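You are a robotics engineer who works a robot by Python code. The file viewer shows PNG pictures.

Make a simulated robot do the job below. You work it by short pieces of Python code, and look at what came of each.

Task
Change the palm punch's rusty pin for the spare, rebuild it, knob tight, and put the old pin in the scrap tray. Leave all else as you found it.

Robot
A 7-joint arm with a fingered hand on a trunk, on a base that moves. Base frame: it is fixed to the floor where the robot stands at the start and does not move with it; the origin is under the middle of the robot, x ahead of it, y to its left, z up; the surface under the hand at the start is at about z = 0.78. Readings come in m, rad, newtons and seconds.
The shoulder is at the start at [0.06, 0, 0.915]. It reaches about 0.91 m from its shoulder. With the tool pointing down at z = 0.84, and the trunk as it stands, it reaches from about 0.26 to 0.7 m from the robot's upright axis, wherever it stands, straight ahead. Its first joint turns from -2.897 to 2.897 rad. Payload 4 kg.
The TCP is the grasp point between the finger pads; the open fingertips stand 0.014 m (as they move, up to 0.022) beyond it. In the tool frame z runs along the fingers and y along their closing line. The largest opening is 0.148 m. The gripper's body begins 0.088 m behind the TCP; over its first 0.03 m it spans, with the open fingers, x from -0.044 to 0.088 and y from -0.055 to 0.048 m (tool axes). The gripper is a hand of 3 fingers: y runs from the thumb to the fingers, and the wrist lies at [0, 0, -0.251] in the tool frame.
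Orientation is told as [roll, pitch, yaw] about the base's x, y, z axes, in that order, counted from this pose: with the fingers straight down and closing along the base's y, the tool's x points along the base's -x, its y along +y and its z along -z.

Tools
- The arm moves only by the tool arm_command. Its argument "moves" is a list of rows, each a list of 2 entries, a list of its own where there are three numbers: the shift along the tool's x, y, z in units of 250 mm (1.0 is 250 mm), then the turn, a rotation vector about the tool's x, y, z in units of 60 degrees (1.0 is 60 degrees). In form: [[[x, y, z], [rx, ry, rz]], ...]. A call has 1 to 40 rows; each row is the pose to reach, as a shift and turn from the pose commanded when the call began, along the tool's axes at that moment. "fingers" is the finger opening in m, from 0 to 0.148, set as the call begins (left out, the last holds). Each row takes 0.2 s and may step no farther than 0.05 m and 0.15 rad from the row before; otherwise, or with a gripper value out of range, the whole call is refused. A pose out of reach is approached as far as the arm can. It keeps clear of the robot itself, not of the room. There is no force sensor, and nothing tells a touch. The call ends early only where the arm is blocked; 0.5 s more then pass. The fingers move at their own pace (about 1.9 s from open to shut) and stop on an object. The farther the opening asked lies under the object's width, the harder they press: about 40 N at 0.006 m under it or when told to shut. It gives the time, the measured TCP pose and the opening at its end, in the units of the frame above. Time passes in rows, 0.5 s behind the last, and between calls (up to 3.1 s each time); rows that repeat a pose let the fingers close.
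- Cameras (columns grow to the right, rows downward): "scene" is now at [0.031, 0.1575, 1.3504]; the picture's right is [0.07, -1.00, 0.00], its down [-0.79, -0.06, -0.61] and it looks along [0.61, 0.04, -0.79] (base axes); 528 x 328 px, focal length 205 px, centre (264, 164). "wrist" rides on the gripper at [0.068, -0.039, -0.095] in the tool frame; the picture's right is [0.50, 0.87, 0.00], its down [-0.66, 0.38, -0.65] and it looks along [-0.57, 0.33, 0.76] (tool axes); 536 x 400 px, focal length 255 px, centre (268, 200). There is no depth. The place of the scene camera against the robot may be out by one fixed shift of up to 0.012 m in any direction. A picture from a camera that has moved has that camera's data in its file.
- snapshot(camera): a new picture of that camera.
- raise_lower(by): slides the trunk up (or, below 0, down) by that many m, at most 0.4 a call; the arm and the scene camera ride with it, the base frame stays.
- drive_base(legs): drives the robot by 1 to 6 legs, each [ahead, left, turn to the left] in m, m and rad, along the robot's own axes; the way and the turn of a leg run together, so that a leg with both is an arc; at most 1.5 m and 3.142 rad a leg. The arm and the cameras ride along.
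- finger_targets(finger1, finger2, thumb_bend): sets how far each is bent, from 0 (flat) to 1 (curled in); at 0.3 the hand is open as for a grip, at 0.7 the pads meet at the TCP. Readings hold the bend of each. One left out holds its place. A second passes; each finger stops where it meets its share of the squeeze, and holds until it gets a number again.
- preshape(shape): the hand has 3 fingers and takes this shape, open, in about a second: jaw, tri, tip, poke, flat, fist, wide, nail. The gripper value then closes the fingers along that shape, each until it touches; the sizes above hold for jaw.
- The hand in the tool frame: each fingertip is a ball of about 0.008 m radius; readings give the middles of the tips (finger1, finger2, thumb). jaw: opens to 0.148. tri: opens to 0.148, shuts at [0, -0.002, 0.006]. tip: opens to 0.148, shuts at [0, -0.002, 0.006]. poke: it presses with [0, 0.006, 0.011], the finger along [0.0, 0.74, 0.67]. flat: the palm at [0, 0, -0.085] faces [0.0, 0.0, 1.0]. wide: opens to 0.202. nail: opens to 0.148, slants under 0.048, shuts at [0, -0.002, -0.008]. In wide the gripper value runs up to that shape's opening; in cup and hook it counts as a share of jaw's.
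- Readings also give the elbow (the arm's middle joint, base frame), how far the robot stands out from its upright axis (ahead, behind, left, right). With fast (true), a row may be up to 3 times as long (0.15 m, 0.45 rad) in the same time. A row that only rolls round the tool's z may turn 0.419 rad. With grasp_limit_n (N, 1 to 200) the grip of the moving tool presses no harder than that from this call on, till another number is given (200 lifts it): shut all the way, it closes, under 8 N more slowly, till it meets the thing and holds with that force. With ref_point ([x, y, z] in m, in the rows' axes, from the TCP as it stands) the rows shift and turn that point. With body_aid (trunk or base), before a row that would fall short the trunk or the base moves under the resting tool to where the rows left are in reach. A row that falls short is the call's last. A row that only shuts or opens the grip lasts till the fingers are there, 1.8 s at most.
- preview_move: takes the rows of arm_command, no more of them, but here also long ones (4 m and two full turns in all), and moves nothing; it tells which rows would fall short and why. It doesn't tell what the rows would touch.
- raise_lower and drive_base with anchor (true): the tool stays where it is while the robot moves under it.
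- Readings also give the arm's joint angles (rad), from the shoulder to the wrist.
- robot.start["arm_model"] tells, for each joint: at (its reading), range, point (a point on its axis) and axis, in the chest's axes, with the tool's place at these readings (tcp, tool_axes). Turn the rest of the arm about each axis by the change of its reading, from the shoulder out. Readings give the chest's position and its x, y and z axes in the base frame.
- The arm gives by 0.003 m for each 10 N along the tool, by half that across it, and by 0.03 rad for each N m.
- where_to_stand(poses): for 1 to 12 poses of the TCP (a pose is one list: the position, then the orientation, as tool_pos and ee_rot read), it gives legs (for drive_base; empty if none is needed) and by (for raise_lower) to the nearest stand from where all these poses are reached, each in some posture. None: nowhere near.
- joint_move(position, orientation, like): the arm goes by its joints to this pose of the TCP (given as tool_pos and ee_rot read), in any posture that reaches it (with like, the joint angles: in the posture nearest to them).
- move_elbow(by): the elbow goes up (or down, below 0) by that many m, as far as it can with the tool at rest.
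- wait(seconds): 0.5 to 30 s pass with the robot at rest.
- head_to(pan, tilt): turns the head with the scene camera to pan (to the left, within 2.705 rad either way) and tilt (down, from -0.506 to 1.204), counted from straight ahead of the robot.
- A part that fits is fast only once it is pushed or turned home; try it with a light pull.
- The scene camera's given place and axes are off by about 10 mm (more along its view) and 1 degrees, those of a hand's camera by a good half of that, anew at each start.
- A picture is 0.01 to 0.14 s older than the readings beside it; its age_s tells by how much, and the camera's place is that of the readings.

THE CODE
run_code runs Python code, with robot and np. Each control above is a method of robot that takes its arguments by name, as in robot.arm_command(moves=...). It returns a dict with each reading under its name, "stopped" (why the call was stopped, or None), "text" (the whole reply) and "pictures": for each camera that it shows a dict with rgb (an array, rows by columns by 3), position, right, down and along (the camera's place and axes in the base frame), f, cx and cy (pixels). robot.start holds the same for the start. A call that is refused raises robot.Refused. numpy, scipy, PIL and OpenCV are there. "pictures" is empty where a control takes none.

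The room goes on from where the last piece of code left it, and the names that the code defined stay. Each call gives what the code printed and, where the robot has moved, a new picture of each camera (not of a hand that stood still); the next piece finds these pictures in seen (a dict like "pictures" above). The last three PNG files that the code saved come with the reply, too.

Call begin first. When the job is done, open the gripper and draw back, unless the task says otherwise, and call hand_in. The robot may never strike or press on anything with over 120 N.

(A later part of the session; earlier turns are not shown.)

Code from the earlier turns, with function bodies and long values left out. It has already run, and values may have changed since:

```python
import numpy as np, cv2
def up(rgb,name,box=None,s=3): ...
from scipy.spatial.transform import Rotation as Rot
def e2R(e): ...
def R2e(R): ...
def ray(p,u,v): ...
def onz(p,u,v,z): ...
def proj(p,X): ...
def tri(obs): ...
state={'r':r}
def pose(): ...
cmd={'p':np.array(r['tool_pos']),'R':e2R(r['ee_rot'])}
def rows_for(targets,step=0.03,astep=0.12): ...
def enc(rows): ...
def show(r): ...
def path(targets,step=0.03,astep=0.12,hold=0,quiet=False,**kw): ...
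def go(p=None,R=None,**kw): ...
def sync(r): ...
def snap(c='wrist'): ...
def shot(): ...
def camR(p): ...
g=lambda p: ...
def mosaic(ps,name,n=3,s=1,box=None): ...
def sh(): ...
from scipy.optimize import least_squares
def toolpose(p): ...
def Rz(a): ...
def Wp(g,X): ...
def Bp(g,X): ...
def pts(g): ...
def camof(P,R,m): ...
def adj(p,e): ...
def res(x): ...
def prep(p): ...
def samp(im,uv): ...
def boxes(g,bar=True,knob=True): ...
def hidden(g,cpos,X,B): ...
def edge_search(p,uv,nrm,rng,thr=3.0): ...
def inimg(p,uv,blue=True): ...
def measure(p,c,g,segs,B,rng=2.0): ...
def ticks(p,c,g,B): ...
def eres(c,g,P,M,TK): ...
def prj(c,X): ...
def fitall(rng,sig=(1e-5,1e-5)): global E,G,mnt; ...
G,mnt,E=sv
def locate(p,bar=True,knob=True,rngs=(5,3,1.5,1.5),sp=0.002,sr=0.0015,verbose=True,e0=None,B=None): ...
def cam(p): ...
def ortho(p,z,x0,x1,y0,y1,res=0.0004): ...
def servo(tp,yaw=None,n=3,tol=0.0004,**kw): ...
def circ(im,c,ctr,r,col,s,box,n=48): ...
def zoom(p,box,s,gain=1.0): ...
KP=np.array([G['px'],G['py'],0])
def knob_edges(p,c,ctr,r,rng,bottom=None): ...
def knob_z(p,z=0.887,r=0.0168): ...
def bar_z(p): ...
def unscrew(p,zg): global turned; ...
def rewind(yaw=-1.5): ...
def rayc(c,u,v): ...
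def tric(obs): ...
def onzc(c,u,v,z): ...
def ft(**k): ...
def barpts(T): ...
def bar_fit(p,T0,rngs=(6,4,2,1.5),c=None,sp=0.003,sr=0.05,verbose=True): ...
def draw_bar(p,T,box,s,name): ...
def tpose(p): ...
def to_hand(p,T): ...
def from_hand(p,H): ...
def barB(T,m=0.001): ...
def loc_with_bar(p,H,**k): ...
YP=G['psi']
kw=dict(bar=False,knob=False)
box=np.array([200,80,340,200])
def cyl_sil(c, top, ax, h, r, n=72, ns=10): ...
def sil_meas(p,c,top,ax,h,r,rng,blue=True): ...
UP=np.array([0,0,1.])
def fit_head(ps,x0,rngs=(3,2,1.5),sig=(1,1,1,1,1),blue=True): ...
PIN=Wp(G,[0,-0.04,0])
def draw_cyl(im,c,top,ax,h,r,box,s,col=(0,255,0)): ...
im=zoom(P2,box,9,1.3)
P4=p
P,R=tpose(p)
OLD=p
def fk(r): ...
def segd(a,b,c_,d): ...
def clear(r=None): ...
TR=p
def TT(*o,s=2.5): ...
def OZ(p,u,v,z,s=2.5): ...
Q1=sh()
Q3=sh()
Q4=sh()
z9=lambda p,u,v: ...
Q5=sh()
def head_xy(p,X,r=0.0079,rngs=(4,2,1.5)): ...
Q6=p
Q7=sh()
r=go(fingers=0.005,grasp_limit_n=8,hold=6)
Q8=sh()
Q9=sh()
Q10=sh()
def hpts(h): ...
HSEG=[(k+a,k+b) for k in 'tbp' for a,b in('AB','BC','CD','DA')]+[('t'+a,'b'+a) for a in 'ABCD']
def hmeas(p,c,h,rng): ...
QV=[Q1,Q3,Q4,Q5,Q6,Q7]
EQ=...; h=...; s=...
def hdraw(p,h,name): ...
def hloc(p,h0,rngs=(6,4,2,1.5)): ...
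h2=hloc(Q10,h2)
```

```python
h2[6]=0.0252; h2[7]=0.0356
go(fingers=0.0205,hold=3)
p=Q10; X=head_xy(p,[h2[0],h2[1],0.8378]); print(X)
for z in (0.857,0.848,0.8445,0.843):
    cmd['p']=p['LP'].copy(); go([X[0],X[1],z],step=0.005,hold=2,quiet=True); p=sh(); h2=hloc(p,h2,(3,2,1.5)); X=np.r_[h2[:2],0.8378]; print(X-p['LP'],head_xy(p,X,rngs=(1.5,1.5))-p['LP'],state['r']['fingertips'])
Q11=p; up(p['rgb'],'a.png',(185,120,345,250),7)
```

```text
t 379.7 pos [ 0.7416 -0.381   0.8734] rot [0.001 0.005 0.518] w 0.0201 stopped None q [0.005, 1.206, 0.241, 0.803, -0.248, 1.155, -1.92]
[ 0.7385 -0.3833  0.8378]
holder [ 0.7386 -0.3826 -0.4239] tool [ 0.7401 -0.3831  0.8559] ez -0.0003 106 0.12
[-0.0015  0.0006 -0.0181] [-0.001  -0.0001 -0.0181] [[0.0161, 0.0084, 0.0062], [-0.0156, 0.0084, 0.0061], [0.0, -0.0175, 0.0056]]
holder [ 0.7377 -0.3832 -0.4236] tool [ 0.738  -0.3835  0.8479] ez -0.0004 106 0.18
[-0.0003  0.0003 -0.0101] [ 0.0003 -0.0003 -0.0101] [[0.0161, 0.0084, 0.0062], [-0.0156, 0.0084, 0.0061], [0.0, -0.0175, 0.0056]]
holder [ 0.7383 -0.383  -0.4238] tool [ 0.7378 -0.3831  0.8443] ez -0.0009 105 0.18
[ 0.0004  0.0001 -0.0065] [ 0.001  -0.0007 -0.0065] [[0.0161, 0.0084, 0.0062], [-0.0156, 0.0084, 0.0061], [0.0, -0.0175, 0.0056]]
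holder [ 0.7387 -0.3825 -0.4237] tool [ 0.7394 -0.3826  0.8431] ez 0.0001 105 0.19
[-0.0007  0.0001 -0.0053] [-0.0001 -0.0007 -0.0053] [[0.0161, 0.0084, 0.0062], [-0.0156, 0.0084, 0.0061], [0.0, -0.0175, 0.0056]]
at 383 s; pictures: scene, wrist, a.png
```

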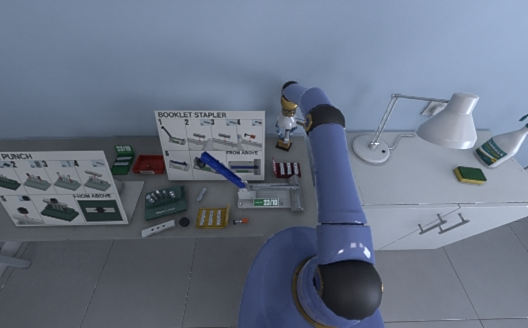

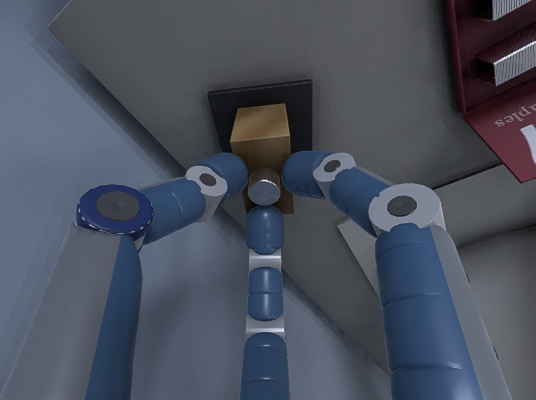

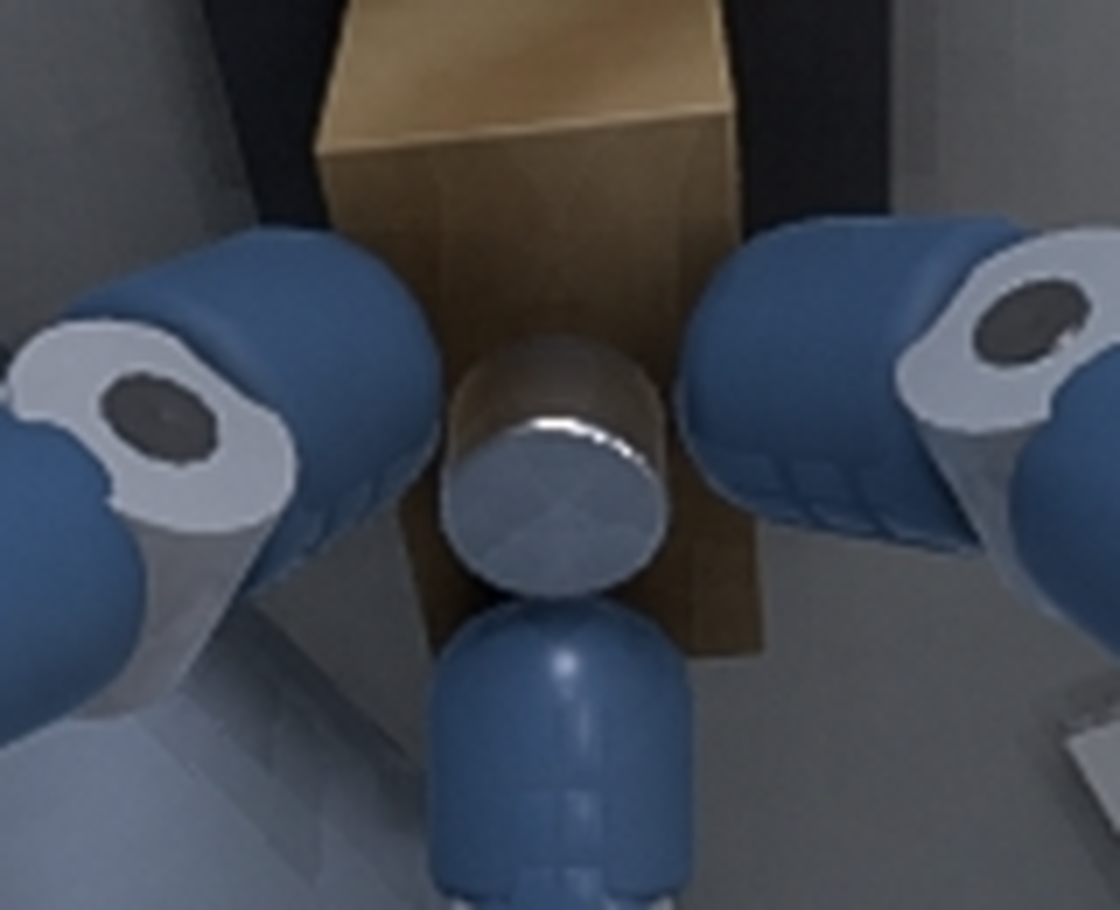

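```python
go(cmd['p']+[-0.0002,-0.0005,-0.0007],hold=2); p=sh(); h2=hloc(p,h2,(3,2,1.5)); Q12=p; print(state['r']['fingertips'])
r=go(fingers=0.005,grasp_limit_n=8,hold=6); print(r['fingertips'],r['bend']); Q13=sh(); h2=hloc(Q13,h2,(3,2,1.5))
mosaic([Q12,Q13,P4],'a.png',3,5,(210,90,320,230))
```

```text
t 384.0 pos [ 0.7391 -0.384   0.8436] rot [0.001 0.005 0.518] w 0.0205 stopped None q [0.012, 1.244, 0.237, 0.82, -0.253, 1.101, -1.922]
holder [ 0.7386 -0.3828 -0.425 ] tool [ 0.7394 -0.3838  0.8429] ez -0.0010 104 0.17
[[0.0161, 0.0084, 0.0062], [-0.0156, 0.0084, 0.0061], [0.0, -0.0175, 0.0056]]
t 385.8 pos [ 0.7392 -0.3839  0.8435] rot [0.001 0.003 0.518] w 0.0137 stopped None q [0.012, 1.244, 0.237, 0.82, -0.253, 1.101, -1.922]
[[0.0117, 0.0068, 0.0047], [-0.0126, 0.007, 0.0051], [-0.0007, -0.013, 0.0051]] [0.67, 0.67, 0.67]
holder [ 0.7387 -0.3828 -0.4277] tool [ 0.7395 -0.3837  0.8426] ez -0.0012 95 0.16
at 386 s; pictures: scene, wrist, a.png
```

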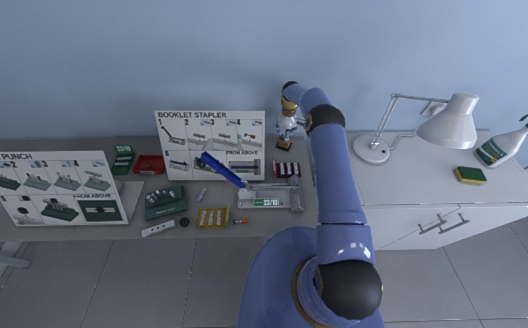

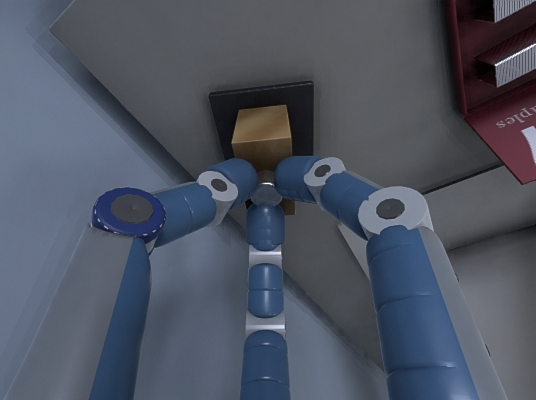

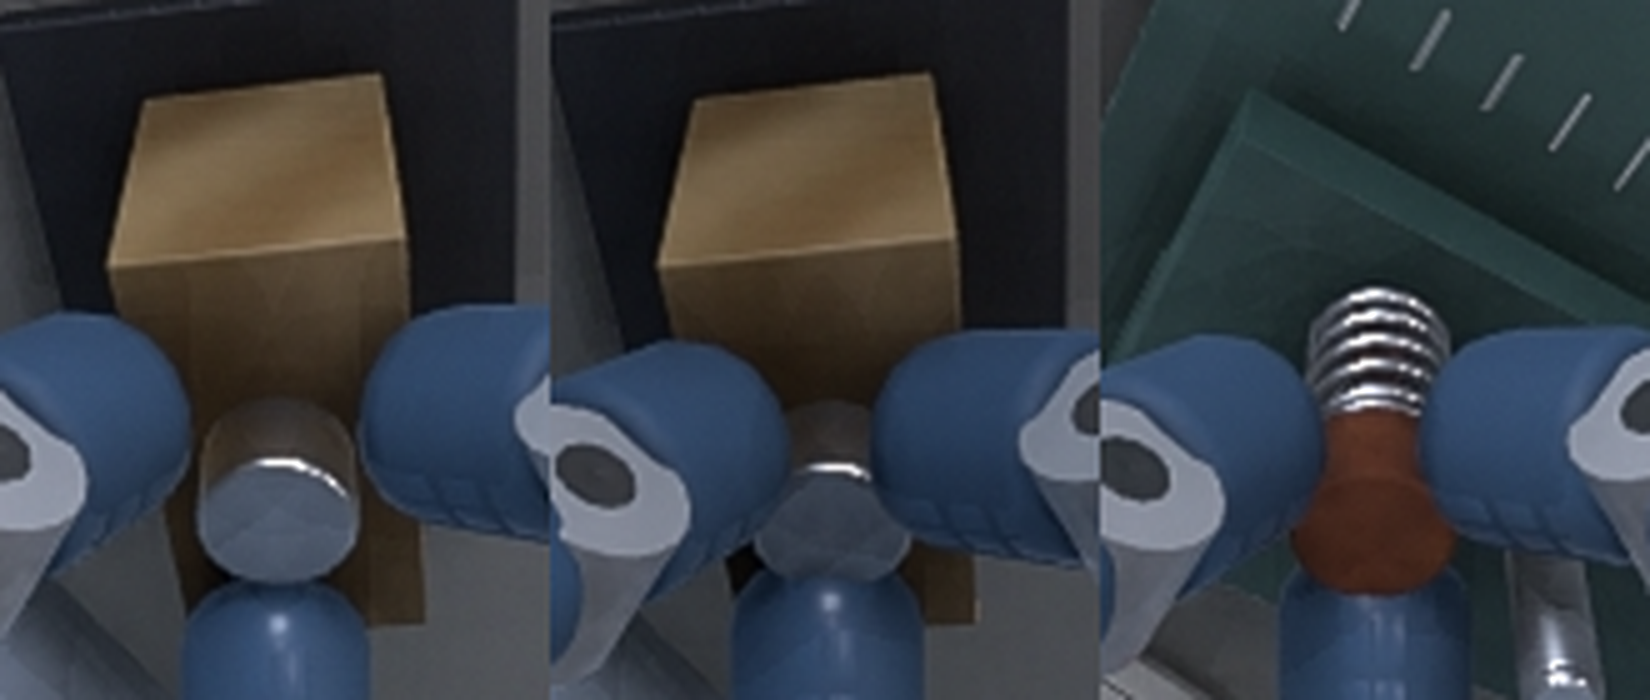

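```python
SL_=[]; X=Q13['LP'].copy(); cmd['p']=X.copy(); X[:2]=0.5*(X[:2]+h2[:2])
for z in (0.848,0.857,0.868):
    r=go([X[0],X[1],z],step=0.002,hold=1,quiet=True); p=sh(); h2=hloc(p,h2,(4,2,1.5)); print(r['width']); SL_.append(p)
    cmd['p'][:2]=0.5*(cmd['p'][:2]+p['LP'][:2])
    if r['width']<0.011: break
mosaic(SL_,'a.png',3,5,(210,90,320,230))
```

```text
holder [ 0.7373 -0.3826 -0.4245] tool [ 0.7372 -0.3827  0.8479] ez -0.0013 95 0.15
0.0137
holder [ 0.7371 -0.3826 -0.4256] tool [ 0.7387 -0.3825  0.8573] ez -0.0009 97 0.11
0.0137
holder [ 0.7366 -0.383  -0.4252] tool [ 0.738  -0.3838  0.8689] ez -0.0008 99 0.1
0.0131
at 390 s; pictures: scene, wrist, a.png
```

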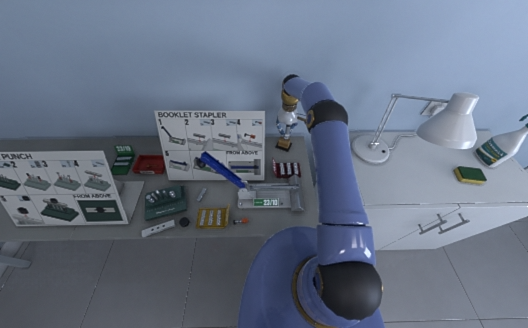

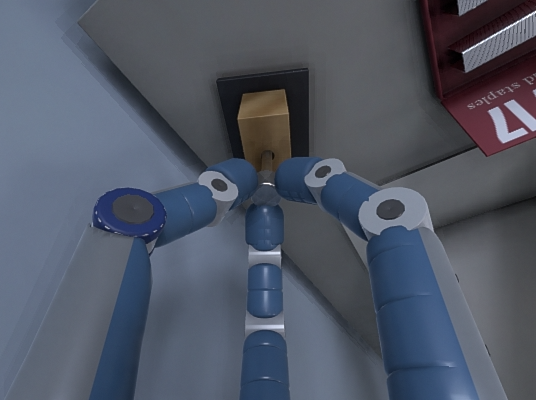

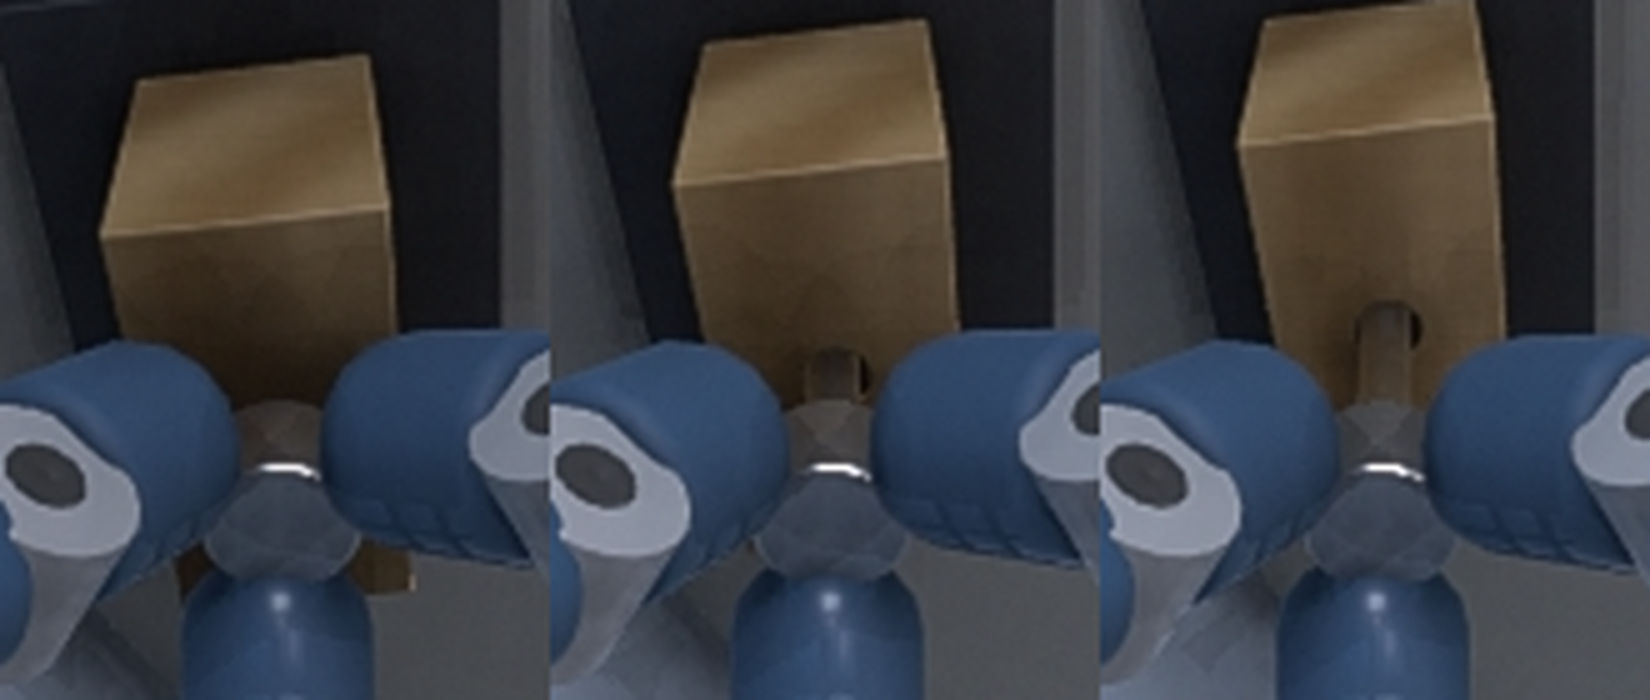

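```python
X[:2]=h2[:2]+[0.0004,0]
for z in (0.878,0.89,0.905):
    r=go([X[0],X[1],z],step=0.003,hold=1,quiet=True); p=sh(); h2=hloc(p,h2,(4,2,1.5)); print(r['width'],r['fingertips']); SL_.append(p)
mosaic([SL_[-2],SL_[-1],OLD],'a.png',3,6,(220,110,310,220))
```

```text
holder [ 0.7379 -0.383  -0.427 ] tool [ 0.7383 -0.3824  0.8777] ez -0.0001 100 0.08
0.0131 [[0.0117, 0.008, 0.005], [-0.0133, 0.007, 0.0052], [-0.0007, -0.013, 0.0051]]
holder [ 0.7383 -0.3826 -0.4264] tool [ 0.7385 -0.3828  0.8913] ez -0.0010 106 0.12
0.0131 [[0.0117, 0.008, 0.005], [-0.0133, 0.007, 0.0052], [-0.0007, -0.013, 0.0051]]
holder [ 0.7371 -0.382  -0.4265] tool [ 0.7372 -0.3827  0.9057] ez -0.0004 114 0.12
0.0131 [[0.0117, 0.008, 0.005], [-0.0133, 0.007, 0.0052], [-0.0007, -0.013, 0.0051]]
at 394 s; pictures: scene, wrist, a.png
```

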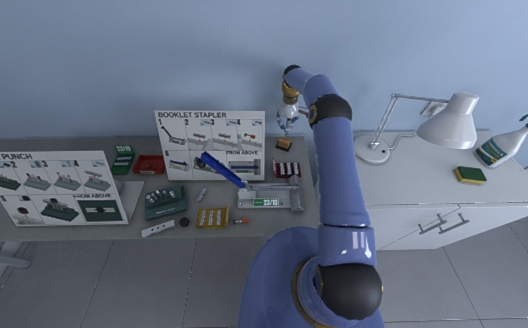

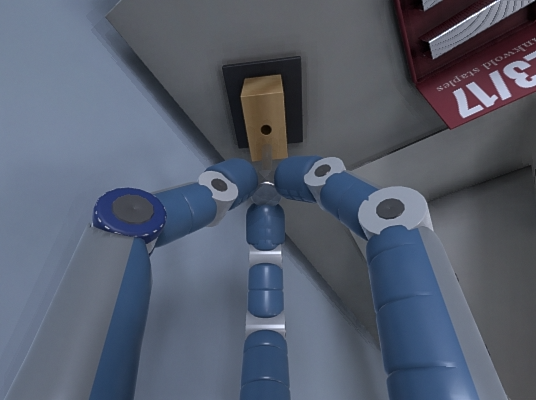

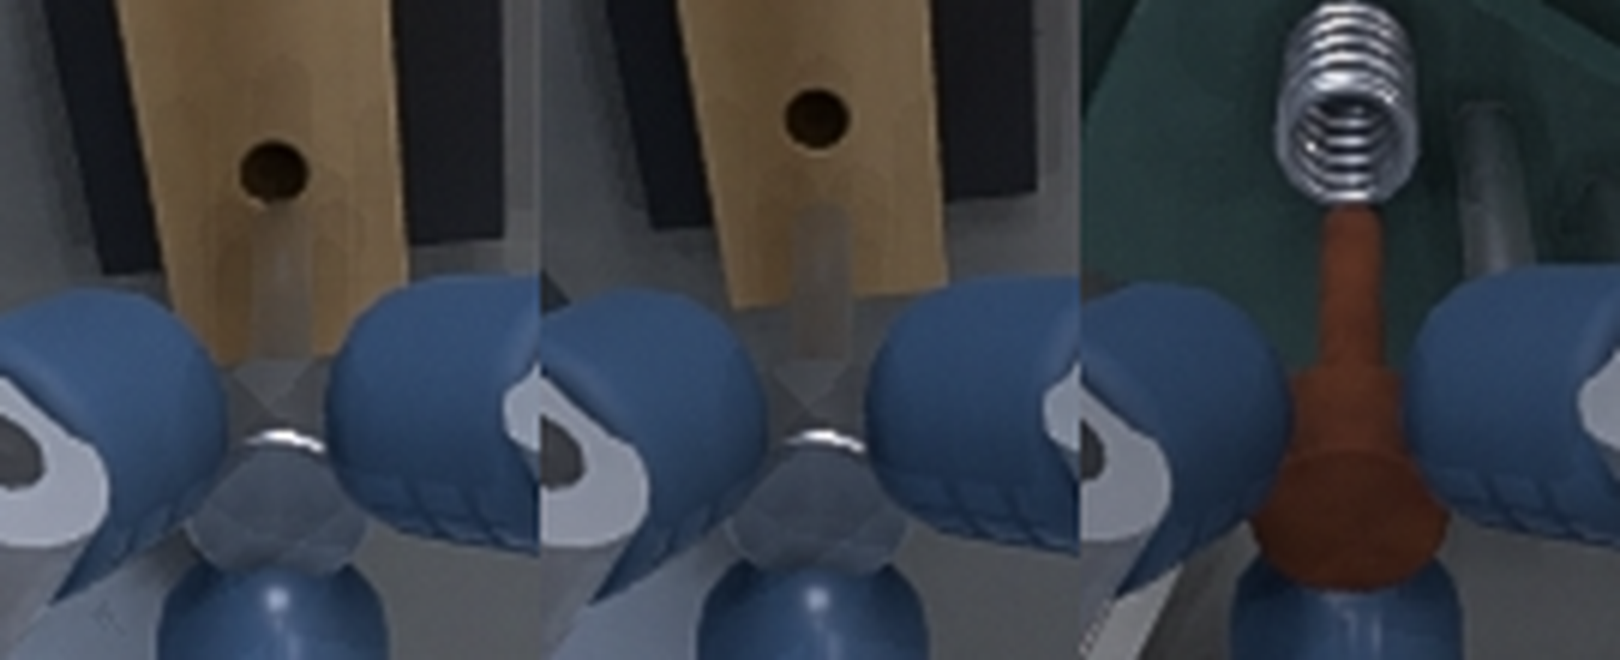

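```python
NP=[SL_[-1]]
go([0.7285,-0.418,0.905],step=0.012,hold=1); NP.append(sh())
go([0.70,-0.42,0.95],step=0.015,hold=1); NP.append(sh())
go([0.66,-0.43,1.08],step=0.02); go([0.5,-0.43,1.2],step=0.025); go([0.42,-0.43,1.22],e2R([0,0,YP]),step=0.025); NP.append(sh())
r=robot.drive_base(legs=[[-0.055,0,0]]); show(r); print(r['robot x, y, heading'],r['chest position'],r['chest axes'])
hd=np.arctan2(r['chest axes'][0][1],r['chest axes'][0][0]); d=Rz(-hd)@(np.array([-0.003,0.02,0])-[*r['chest position'][:2],0])
r=robot.drive_base(legs=[[d[0],d[1],-hd]]); show(r); print(r['robot x, y, heading'],r['chest position'],r['chest axes']); sync(r); NP.append(sh())
mosaic(NP,'a.png',5,5,(235,120,300,220))
```

```text
t 394.9 pos [ 0.7278 -0.4165  0.9051] rot [0.001 0.003 0.518] w 0.0134 stopped None q [0.084, 1.084, 0.25, 0.951, -0.246, 1.133, -1.962]
t 396.5 pos [ 0.701  -0.4208  0.9501] rot [0.001 0.003 0.518] w 0.0126 stopped None q [0.115, 0.923, 0.264, 1.126, -0.234, 1.122, -1.953]
t 398.3 pos [ 0.6597 -0.4298  1.0814] rot [0.    0.003 0.518] w 0.0138 stopped None q [0.171, 0.654, 0.302, 1.204, -0.19, 1.311, -1.983]
t 400.3 pos [ 0.504  -0.4329  1.2018] rot [0.    0.    0.518] w 0.0126 stopped None q [0.307, 0.105, 0.332, 1.627, -0.037, 1.414, -2.073]
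t 401.6 pos [ 0.4202 -0.4315  1.2215] rot [-0.002  0.004  0.282] w 0.0112 stopped None q [0.335, -0.154, 0.286, 1.836, 0.042, 1.456, -1.925]
t 402.8 pos [ 0.3646 -0.432   1.2212] rot [-0.002  0.004  0.282] w 0.0111 stopped None q [0.335, -0.15, 0.288, 1.833, 0.04, 1.457, -1.925]
[-0.0066, -0.4195, -0.015] [-0.0069, -0.4229, 1.1358] [[0.9999, -0.0155, 0.0004], [0.0155, 0.9999, -0.0001], [-0.0004, 0.0001, 1.0]]
t 406.3 pos [0.3686 0.0229 1.2214] rot [0.    0.005 0.292] w 0.0112 stopped None q [0.335, -0.15, 0.288, 1.833, 0.04, 1.457, -1.925]
[-0.0074, 0.0296, -0.004] [-0.0045, 0.0285, 1.1352] [[1.0, -0.0067, 0.0001], [0.0067, 1.0, 0.0002], [-0.0001, -0.0002, 1.0]]
at 406 s; pictures: scene, wrist, a.png
```

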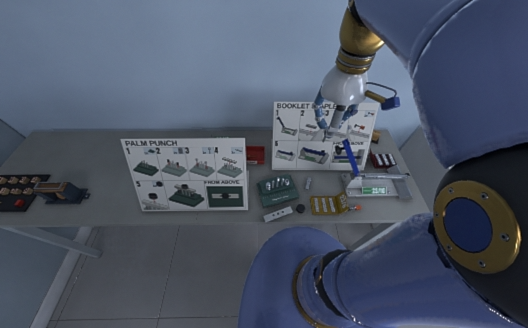

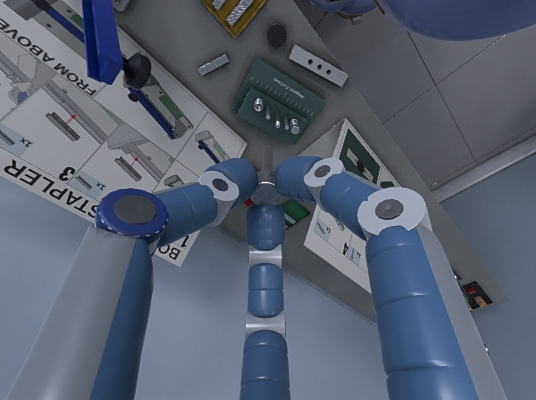

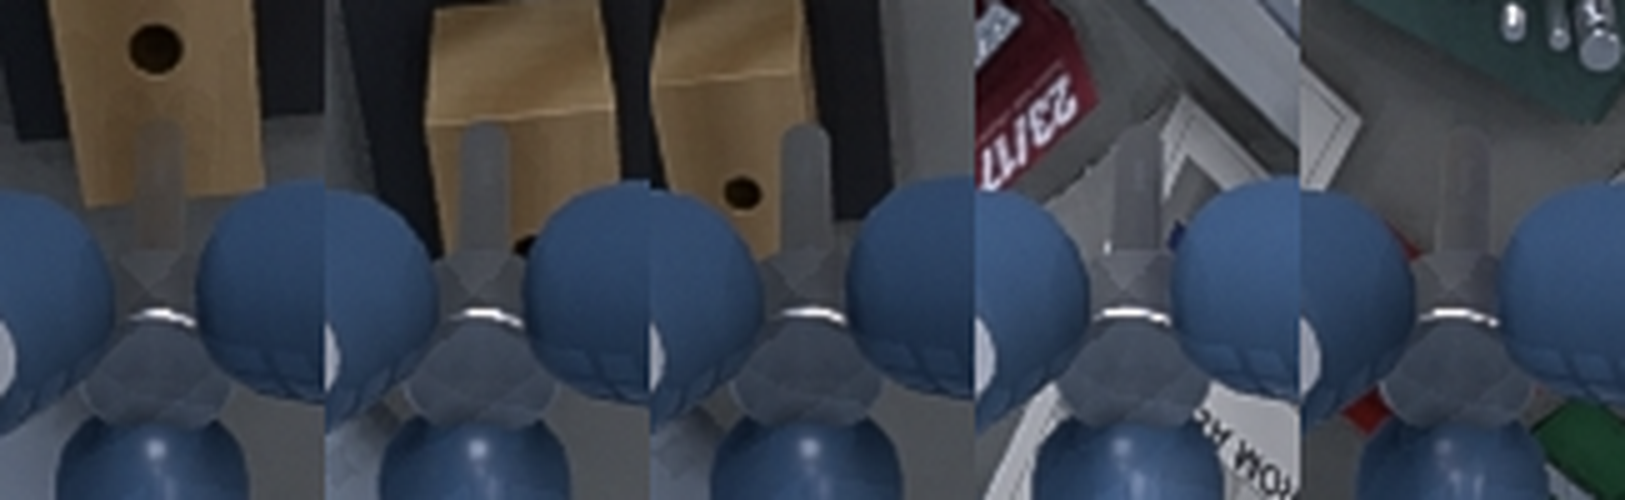

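```python
ims=[zoom(p,np.array([240,135,295,215]),10,1.6) for p in (NP[0],NP[2],NP[4])]
up(np.hstack(ims),'a.png',None,1); print(state['r']['fingertips'],state['r']['bend'])
```

```text
[[0.0113, 0.0062, 0.0063], [-0.0126, 0.0077, 0.0057], [-0.0003, -0.0126, 0.0048]] [0.67, 0.67, 0.68]
at 406 s; pictures: a.png
```

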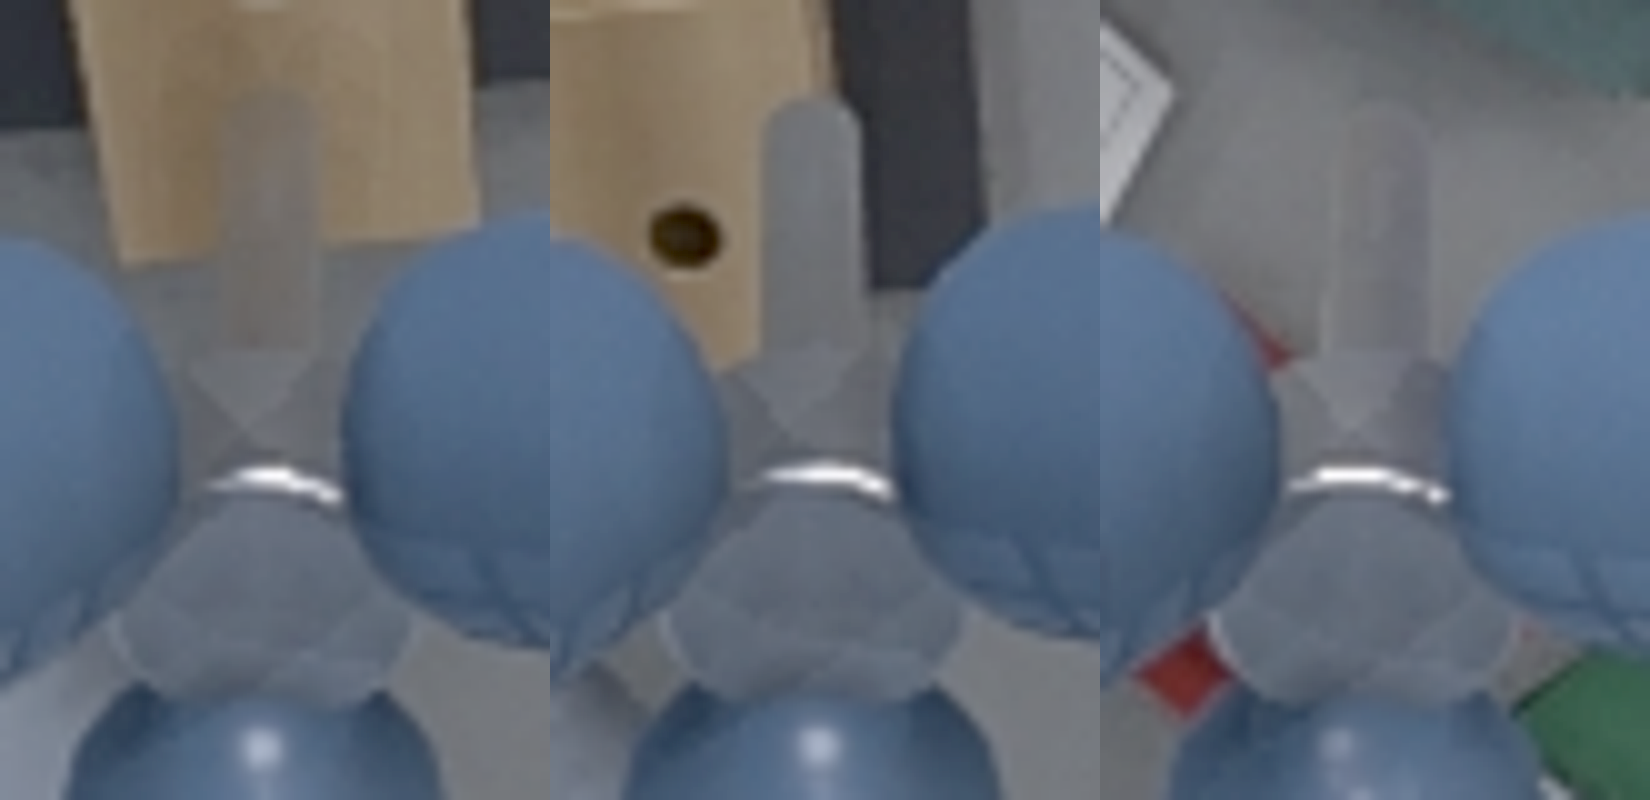

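```python
go([0.41,0.09,1.2],e2R([0,0,YP]),step=0.02)
r=robot.raise_lower(by=-0.19); state['r']=r; show(r); cmd['p']=np.array(r['tool_pos'])
go([0.40,0.055,0.96],step=0.015,hold=1); N1=sh(); locate(N1,**kw)
go([0.395,0.075,0.93],step=0.015,hold=1); N2=sh(); locate(N2,**kw)
ims=[zoom(p,np.array([240,135,295,215]),10,1.6) for p in (N1,N2,TR)]
up(np.hstack(ims),'a.png',None,1); print(state['r']['fingertips'],state['r']['bend'])
```

```text
t 407.9 pos [0.4079 0.0898 1.1996] rot [-0.005 -0.001  0.286] w 0.0112 stopped None q [0.234, -0.01, 0.414, 1.761, 0.0, 1.391, -1.681]
t 410.7 pos [0.4082 0.09   1.0111] rot [0.001 0.    0.281] w 0.0132 stopped None q [0.246, -0.009, 0.421, 1.758, 0.005, 1.393, -1.686]
t 412.2 pos [0.3995 0.0552 0.9573] rot [0.001 0.    0.281] w 0.0116 stopped None q [0.288, -0.026, 0.365, 1.939, 0.012, 1.227, -1.787]
loc [0.3997 0.0557 0.9565] [0.002  0.0003 0.2804] e [ 0.0002  0.0005 -0.0011  0.0005  0.0003 -0.0016] n 81 ticks 9 cost/n 0.28
t 413.4 pos [0.3963 0.0739 0.9288] rot [0.001 0.    0.281] w 0.0117 stopped None q [0.255, -0.005, 0.394, 2.009, 0.003, 1.138, -1.723]
loc [0.397  0.0748 0.9276] [0.0028 0.0008 0.2807] e [ 0.0007  0.0008 -0.0016  0.0006  0.0004 -0.0014] n 112 ticks 7 cost/n 0.23
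[[0.0122, 0.007, 0.0067], [-0.0118, 0.0068, 0.0059], [0.0002, -0.0135, 0.0056]] [0.67, 0.67, 0.67]
at 413 s; pictures: scene, wrist, a.png
```

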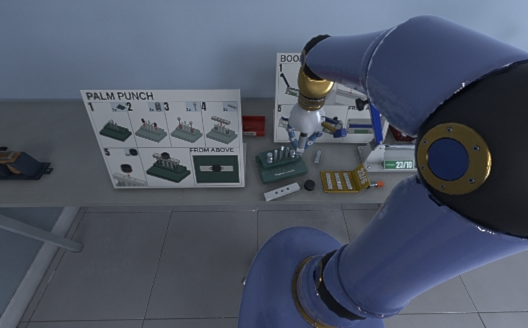

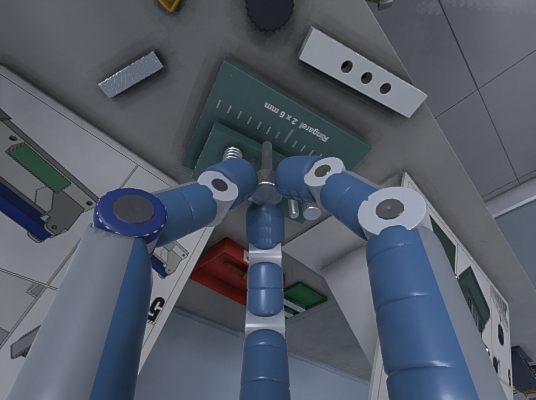

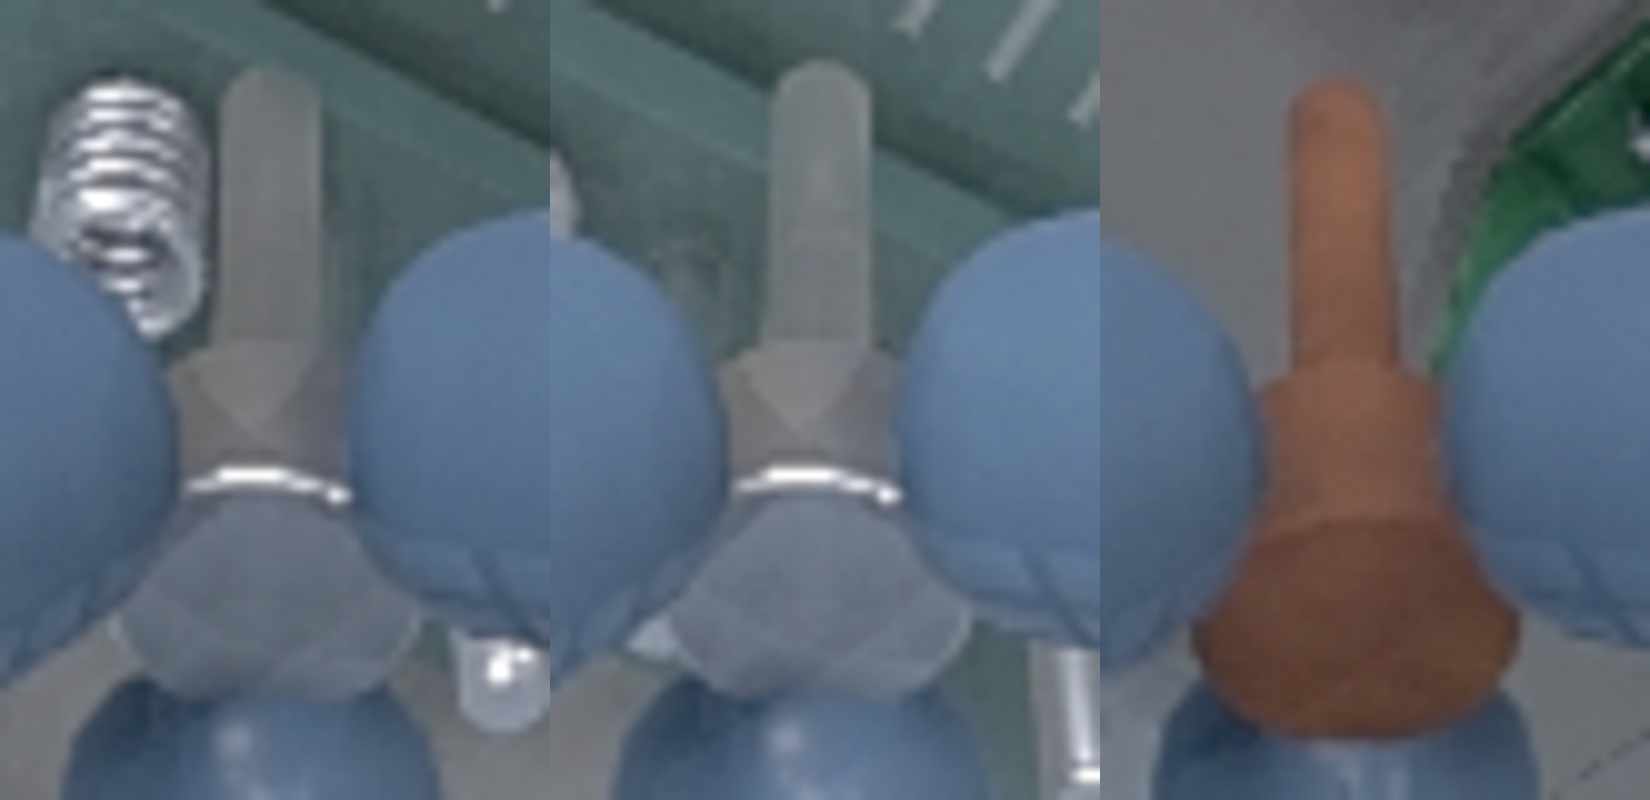

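```python
CT=camof(np.zeros(3),np.eye(3),mnt)
def tool_pt(u,v,z): return onzc(CT,u,v,z)
print('old tip',tool_pt(265.4,144.0+4.3,0.051),'old head',tool_pt(265.6,198,0.0033))
TIP=tool_pt(267.1,141.0+4.3,0.0528); print('new tip',TIP,'head',tool_pt(266.5,194.6,0.0052))
PF=lambda X:Rz(G['psi']).T@(X-KP)
print('spring',PF(onzc(cam(OLD),264.5,132.5,0.845)))
def tip_target(zt,R,T=None): return PIN+[0,0,zt]-R@(TIP if T is None else T)
Rg=e2R([0,0,YP]); cmd['p']=N2['LP'].copy(); cmd['R']=N2['LR']@Rot.from_rotvec([0,0,0]).as_matrix()
go(tip_target(0.875,Rg)+[0,0,0.015],Rg,step=0.015); 
p=servo(tip_target(0.868,Rg),YP,n=2,**kw); N3=p; cmd['p']=p['LP'].copy()
p=servo(tip_target(0.852,Rg),YP,n=3,**kw); N4=p
box=np.array([235,110,295,215]); ims=[]
for p in (N3,N4):
    im=zoom(p,box,10,1.5); circ(im,p['c'],PIN+[0,0,0.845],0.0068,(255,0,0),10,box); draw_cyl(im,p['c'],p['LP']+p['LR']@TIP+[0,0,0.01],UP,0.01,0.003,box,10); ims.append(im)
up(np.hstack(ims),'a.png',None,1)
```

```text
old tip [-0.0002  0.0001  0.051 ] old head [-0.0004  0.0007  0.0033]
new tip [0.0013 0.0004 0.0528] head [0.0003 0.0008 0.0052]
spring [-0.0013 -0.0407  0.845 ]
t 414.8 pos [0.4432 0.08   0.9445] rot [-0.001 -0.004  0.293] w 0.012 stopped None q [0.227, 0.127, 0.403, 1.813, -0.052, 1.21, -1.677]
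loc [0.4426 0.0807 0.9231] [-0.0005 -0.0055  0.2917] e [ 0.0004 -0.0006 -0.0001  0.0002  0.     -0.0005] n 88 ticks 14 cost/n 0.13
loc [0.4458 0.0819 0.9198] [-0.0003 -0.0053  0.2908] e [ 0.0004 -0.0006  0.0001  0.0003 -0.     -0.0019] n 94 ticks 14 cost/n 0.13
loc [0.4449 0.0809 0.9052] [-0.0005 -0.006   0.29  ] e [ 0.0002  0.0004  0.0005  0.0004 -0.0002 -0.002 ] n 87 ticks 14 cost/n 0.10
loc [0.4451 0.0812 0.9046] [-0.0002 -0.0062  0.2904] e [ 0.0002 -0.0001  0.0003  0.0004 -0.0002 -0.002 ] n 87 ticks 14 cost/n 0.11
loc [0.4453 0.0823 0.9051] [ 0.0009 -0.006   0.2913] e [ 0.0004 -0.0004 -0.      0.0002 -0.     -0.0023] n 87 ticks 14 cost/n 0.11
at 419 s; pictures: scene, wrist, a.png
```

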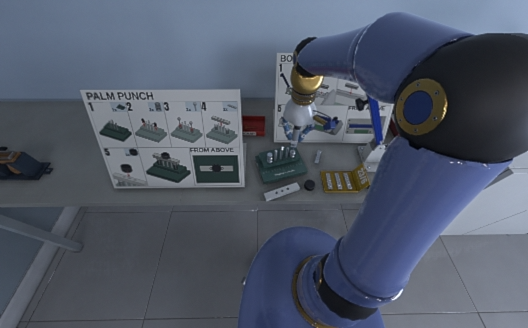

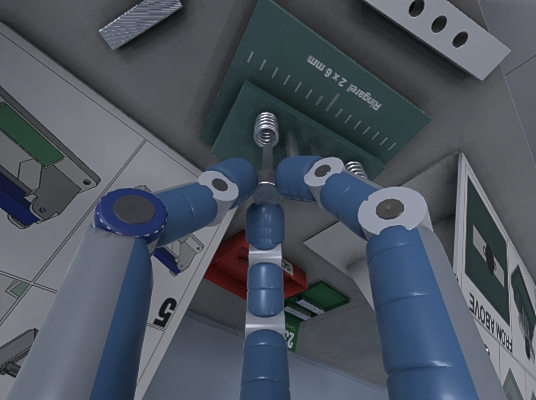

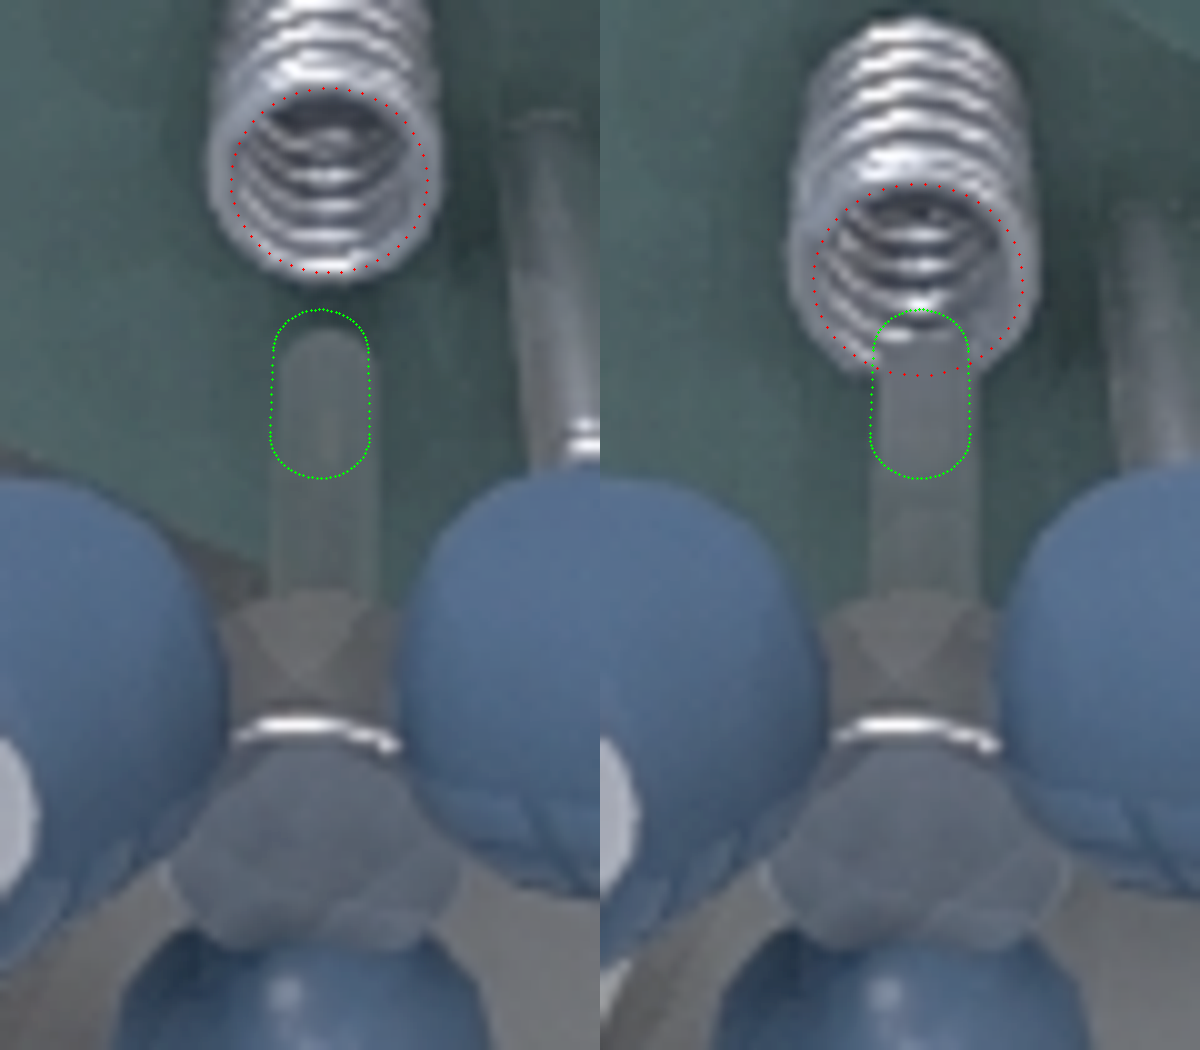

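```python
TIP=tool_pt(267.8,142.8+4.3,0.0528); print(TIP)
INS=[]; p=N4
def ins_step(zt):
    global p
    cmd['p']=p['LP'].copy(); tgt=tip_target(zt,p['LR'])
    r=go(tgt,step=0.002,hold=2,quiet=True); p=sh(); locate(p,rngs=(3,1.5,1.5),verbose=False,**kw); INS.append(p)
    print(zt,'tip',PF(p['LP']+p['LR']@TIP),'w',r['width'],r['fingertips'])
for zt in (0.849,0.841,0.832,0.8235): ins_step(zt)
mosaic(INS,'a.png',4,7,(237,110,295,215))
```

```text
[0.0004 0.0014 0.0528]
0.849 tip [-0.0002 -0.0391  0.8495] w 0.0116 [[0.0121, 0.0073, 0.0059], [-0.0117, 0.0083, 0.006], [-0.0001, -0.0119, 0.0064]]
0.841 tip [ 0.0001 -0.0407  0.8392] w 0.0117 [[0.0121, 0.0073, 0.0059], [-0.0123, 0.0068, 0.0058], [-0.0001, -0.0119, 0.0064]]
0.832 tip [ 0.0002 -0.0401  0.8324] w 0.0119 [[0.0121, 0.0073, 0.0059], [-0.0126, 0.007, 0.0049], [-0.0002, -0.0137, 0.0066]]
0.8235 tip [-0.0003 -0.0397  0.824 ] w 0.0119 [[0.0121, 0.0073, 0.0059], [-0.0126, 0.007, 0.0049], [-0.0002, -0.0137, 0.0066]]
at 424 s; pictures: scene, wrist, a.png
```

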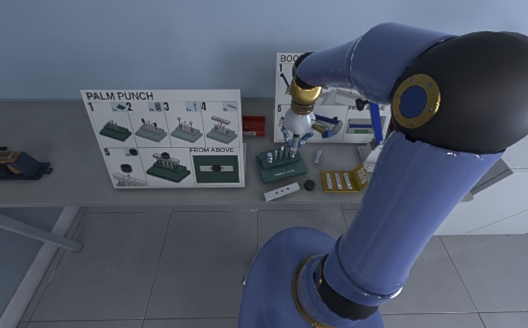

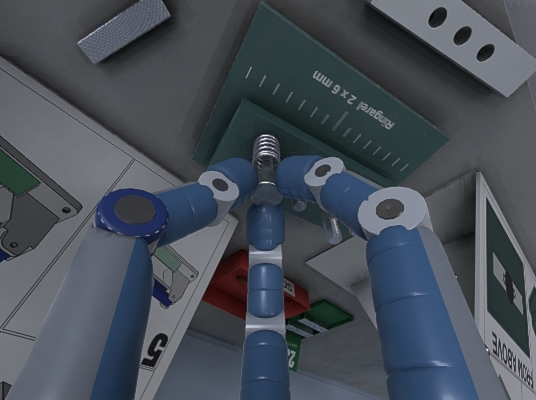

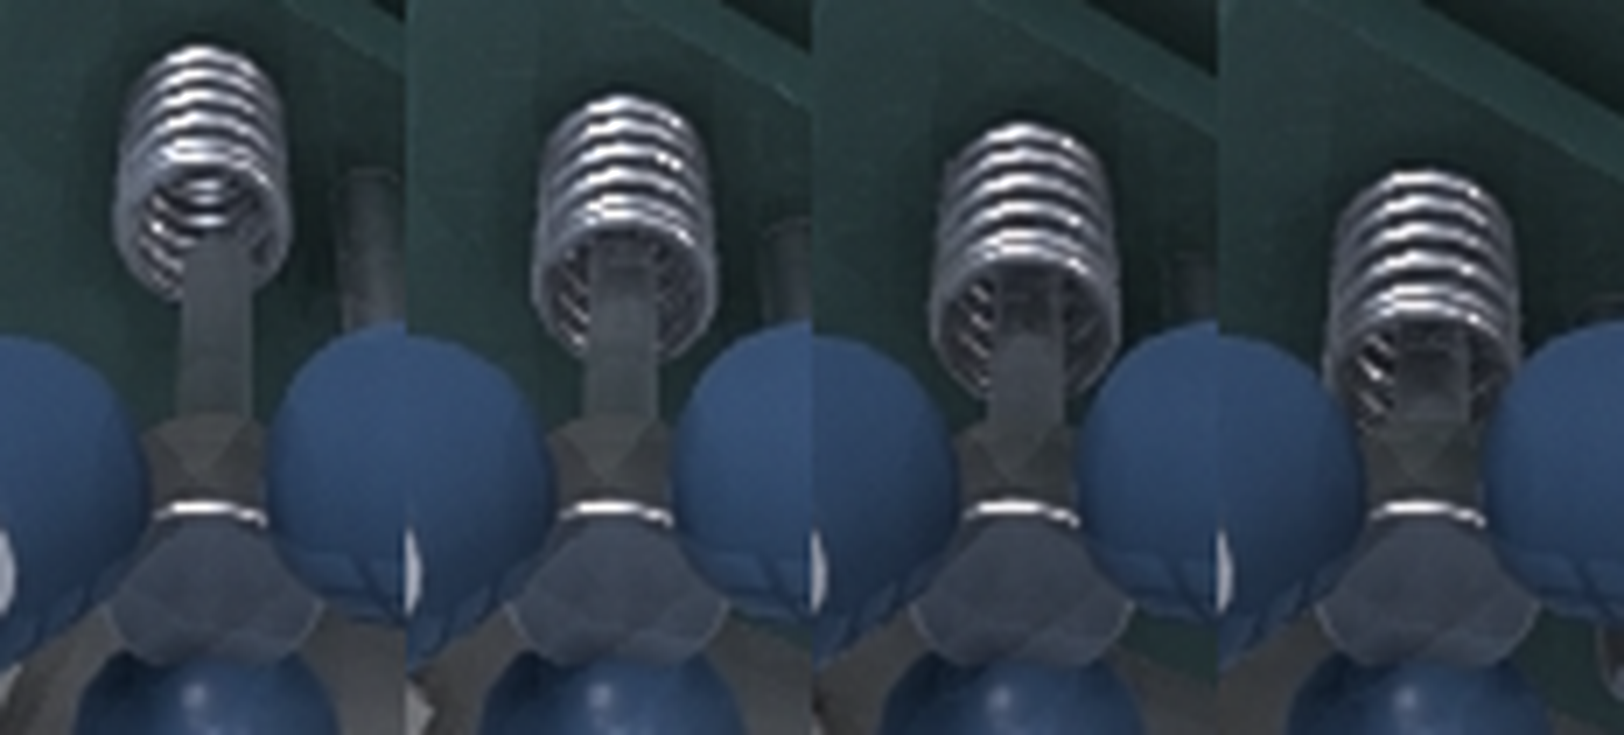

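```python
for zt in (0.8195,0.8155): ins_step(zt)
mosaic(INS[-3:],'a.png',3,8,(237,120,295,215))
```

```text
0.8195 tip [-0.     -0.0394  0.8196] w 0.0126 [[0.0121, 0.0073, 0.0059], [-0.0136, 0.0082, 0.0059], [-0.0001, -0.0116, 0.0053]]
0.8155 tip [-0.0004 -0.0403  0.8153] w 0.0126 [[0.0121, 0.0073, 0.0059], [-0.0136, 0.0082, 0.0059], [-0.0001, -0.0116, 0.0053]]
at 426 s; pictures: scene, wrist, a.png
```

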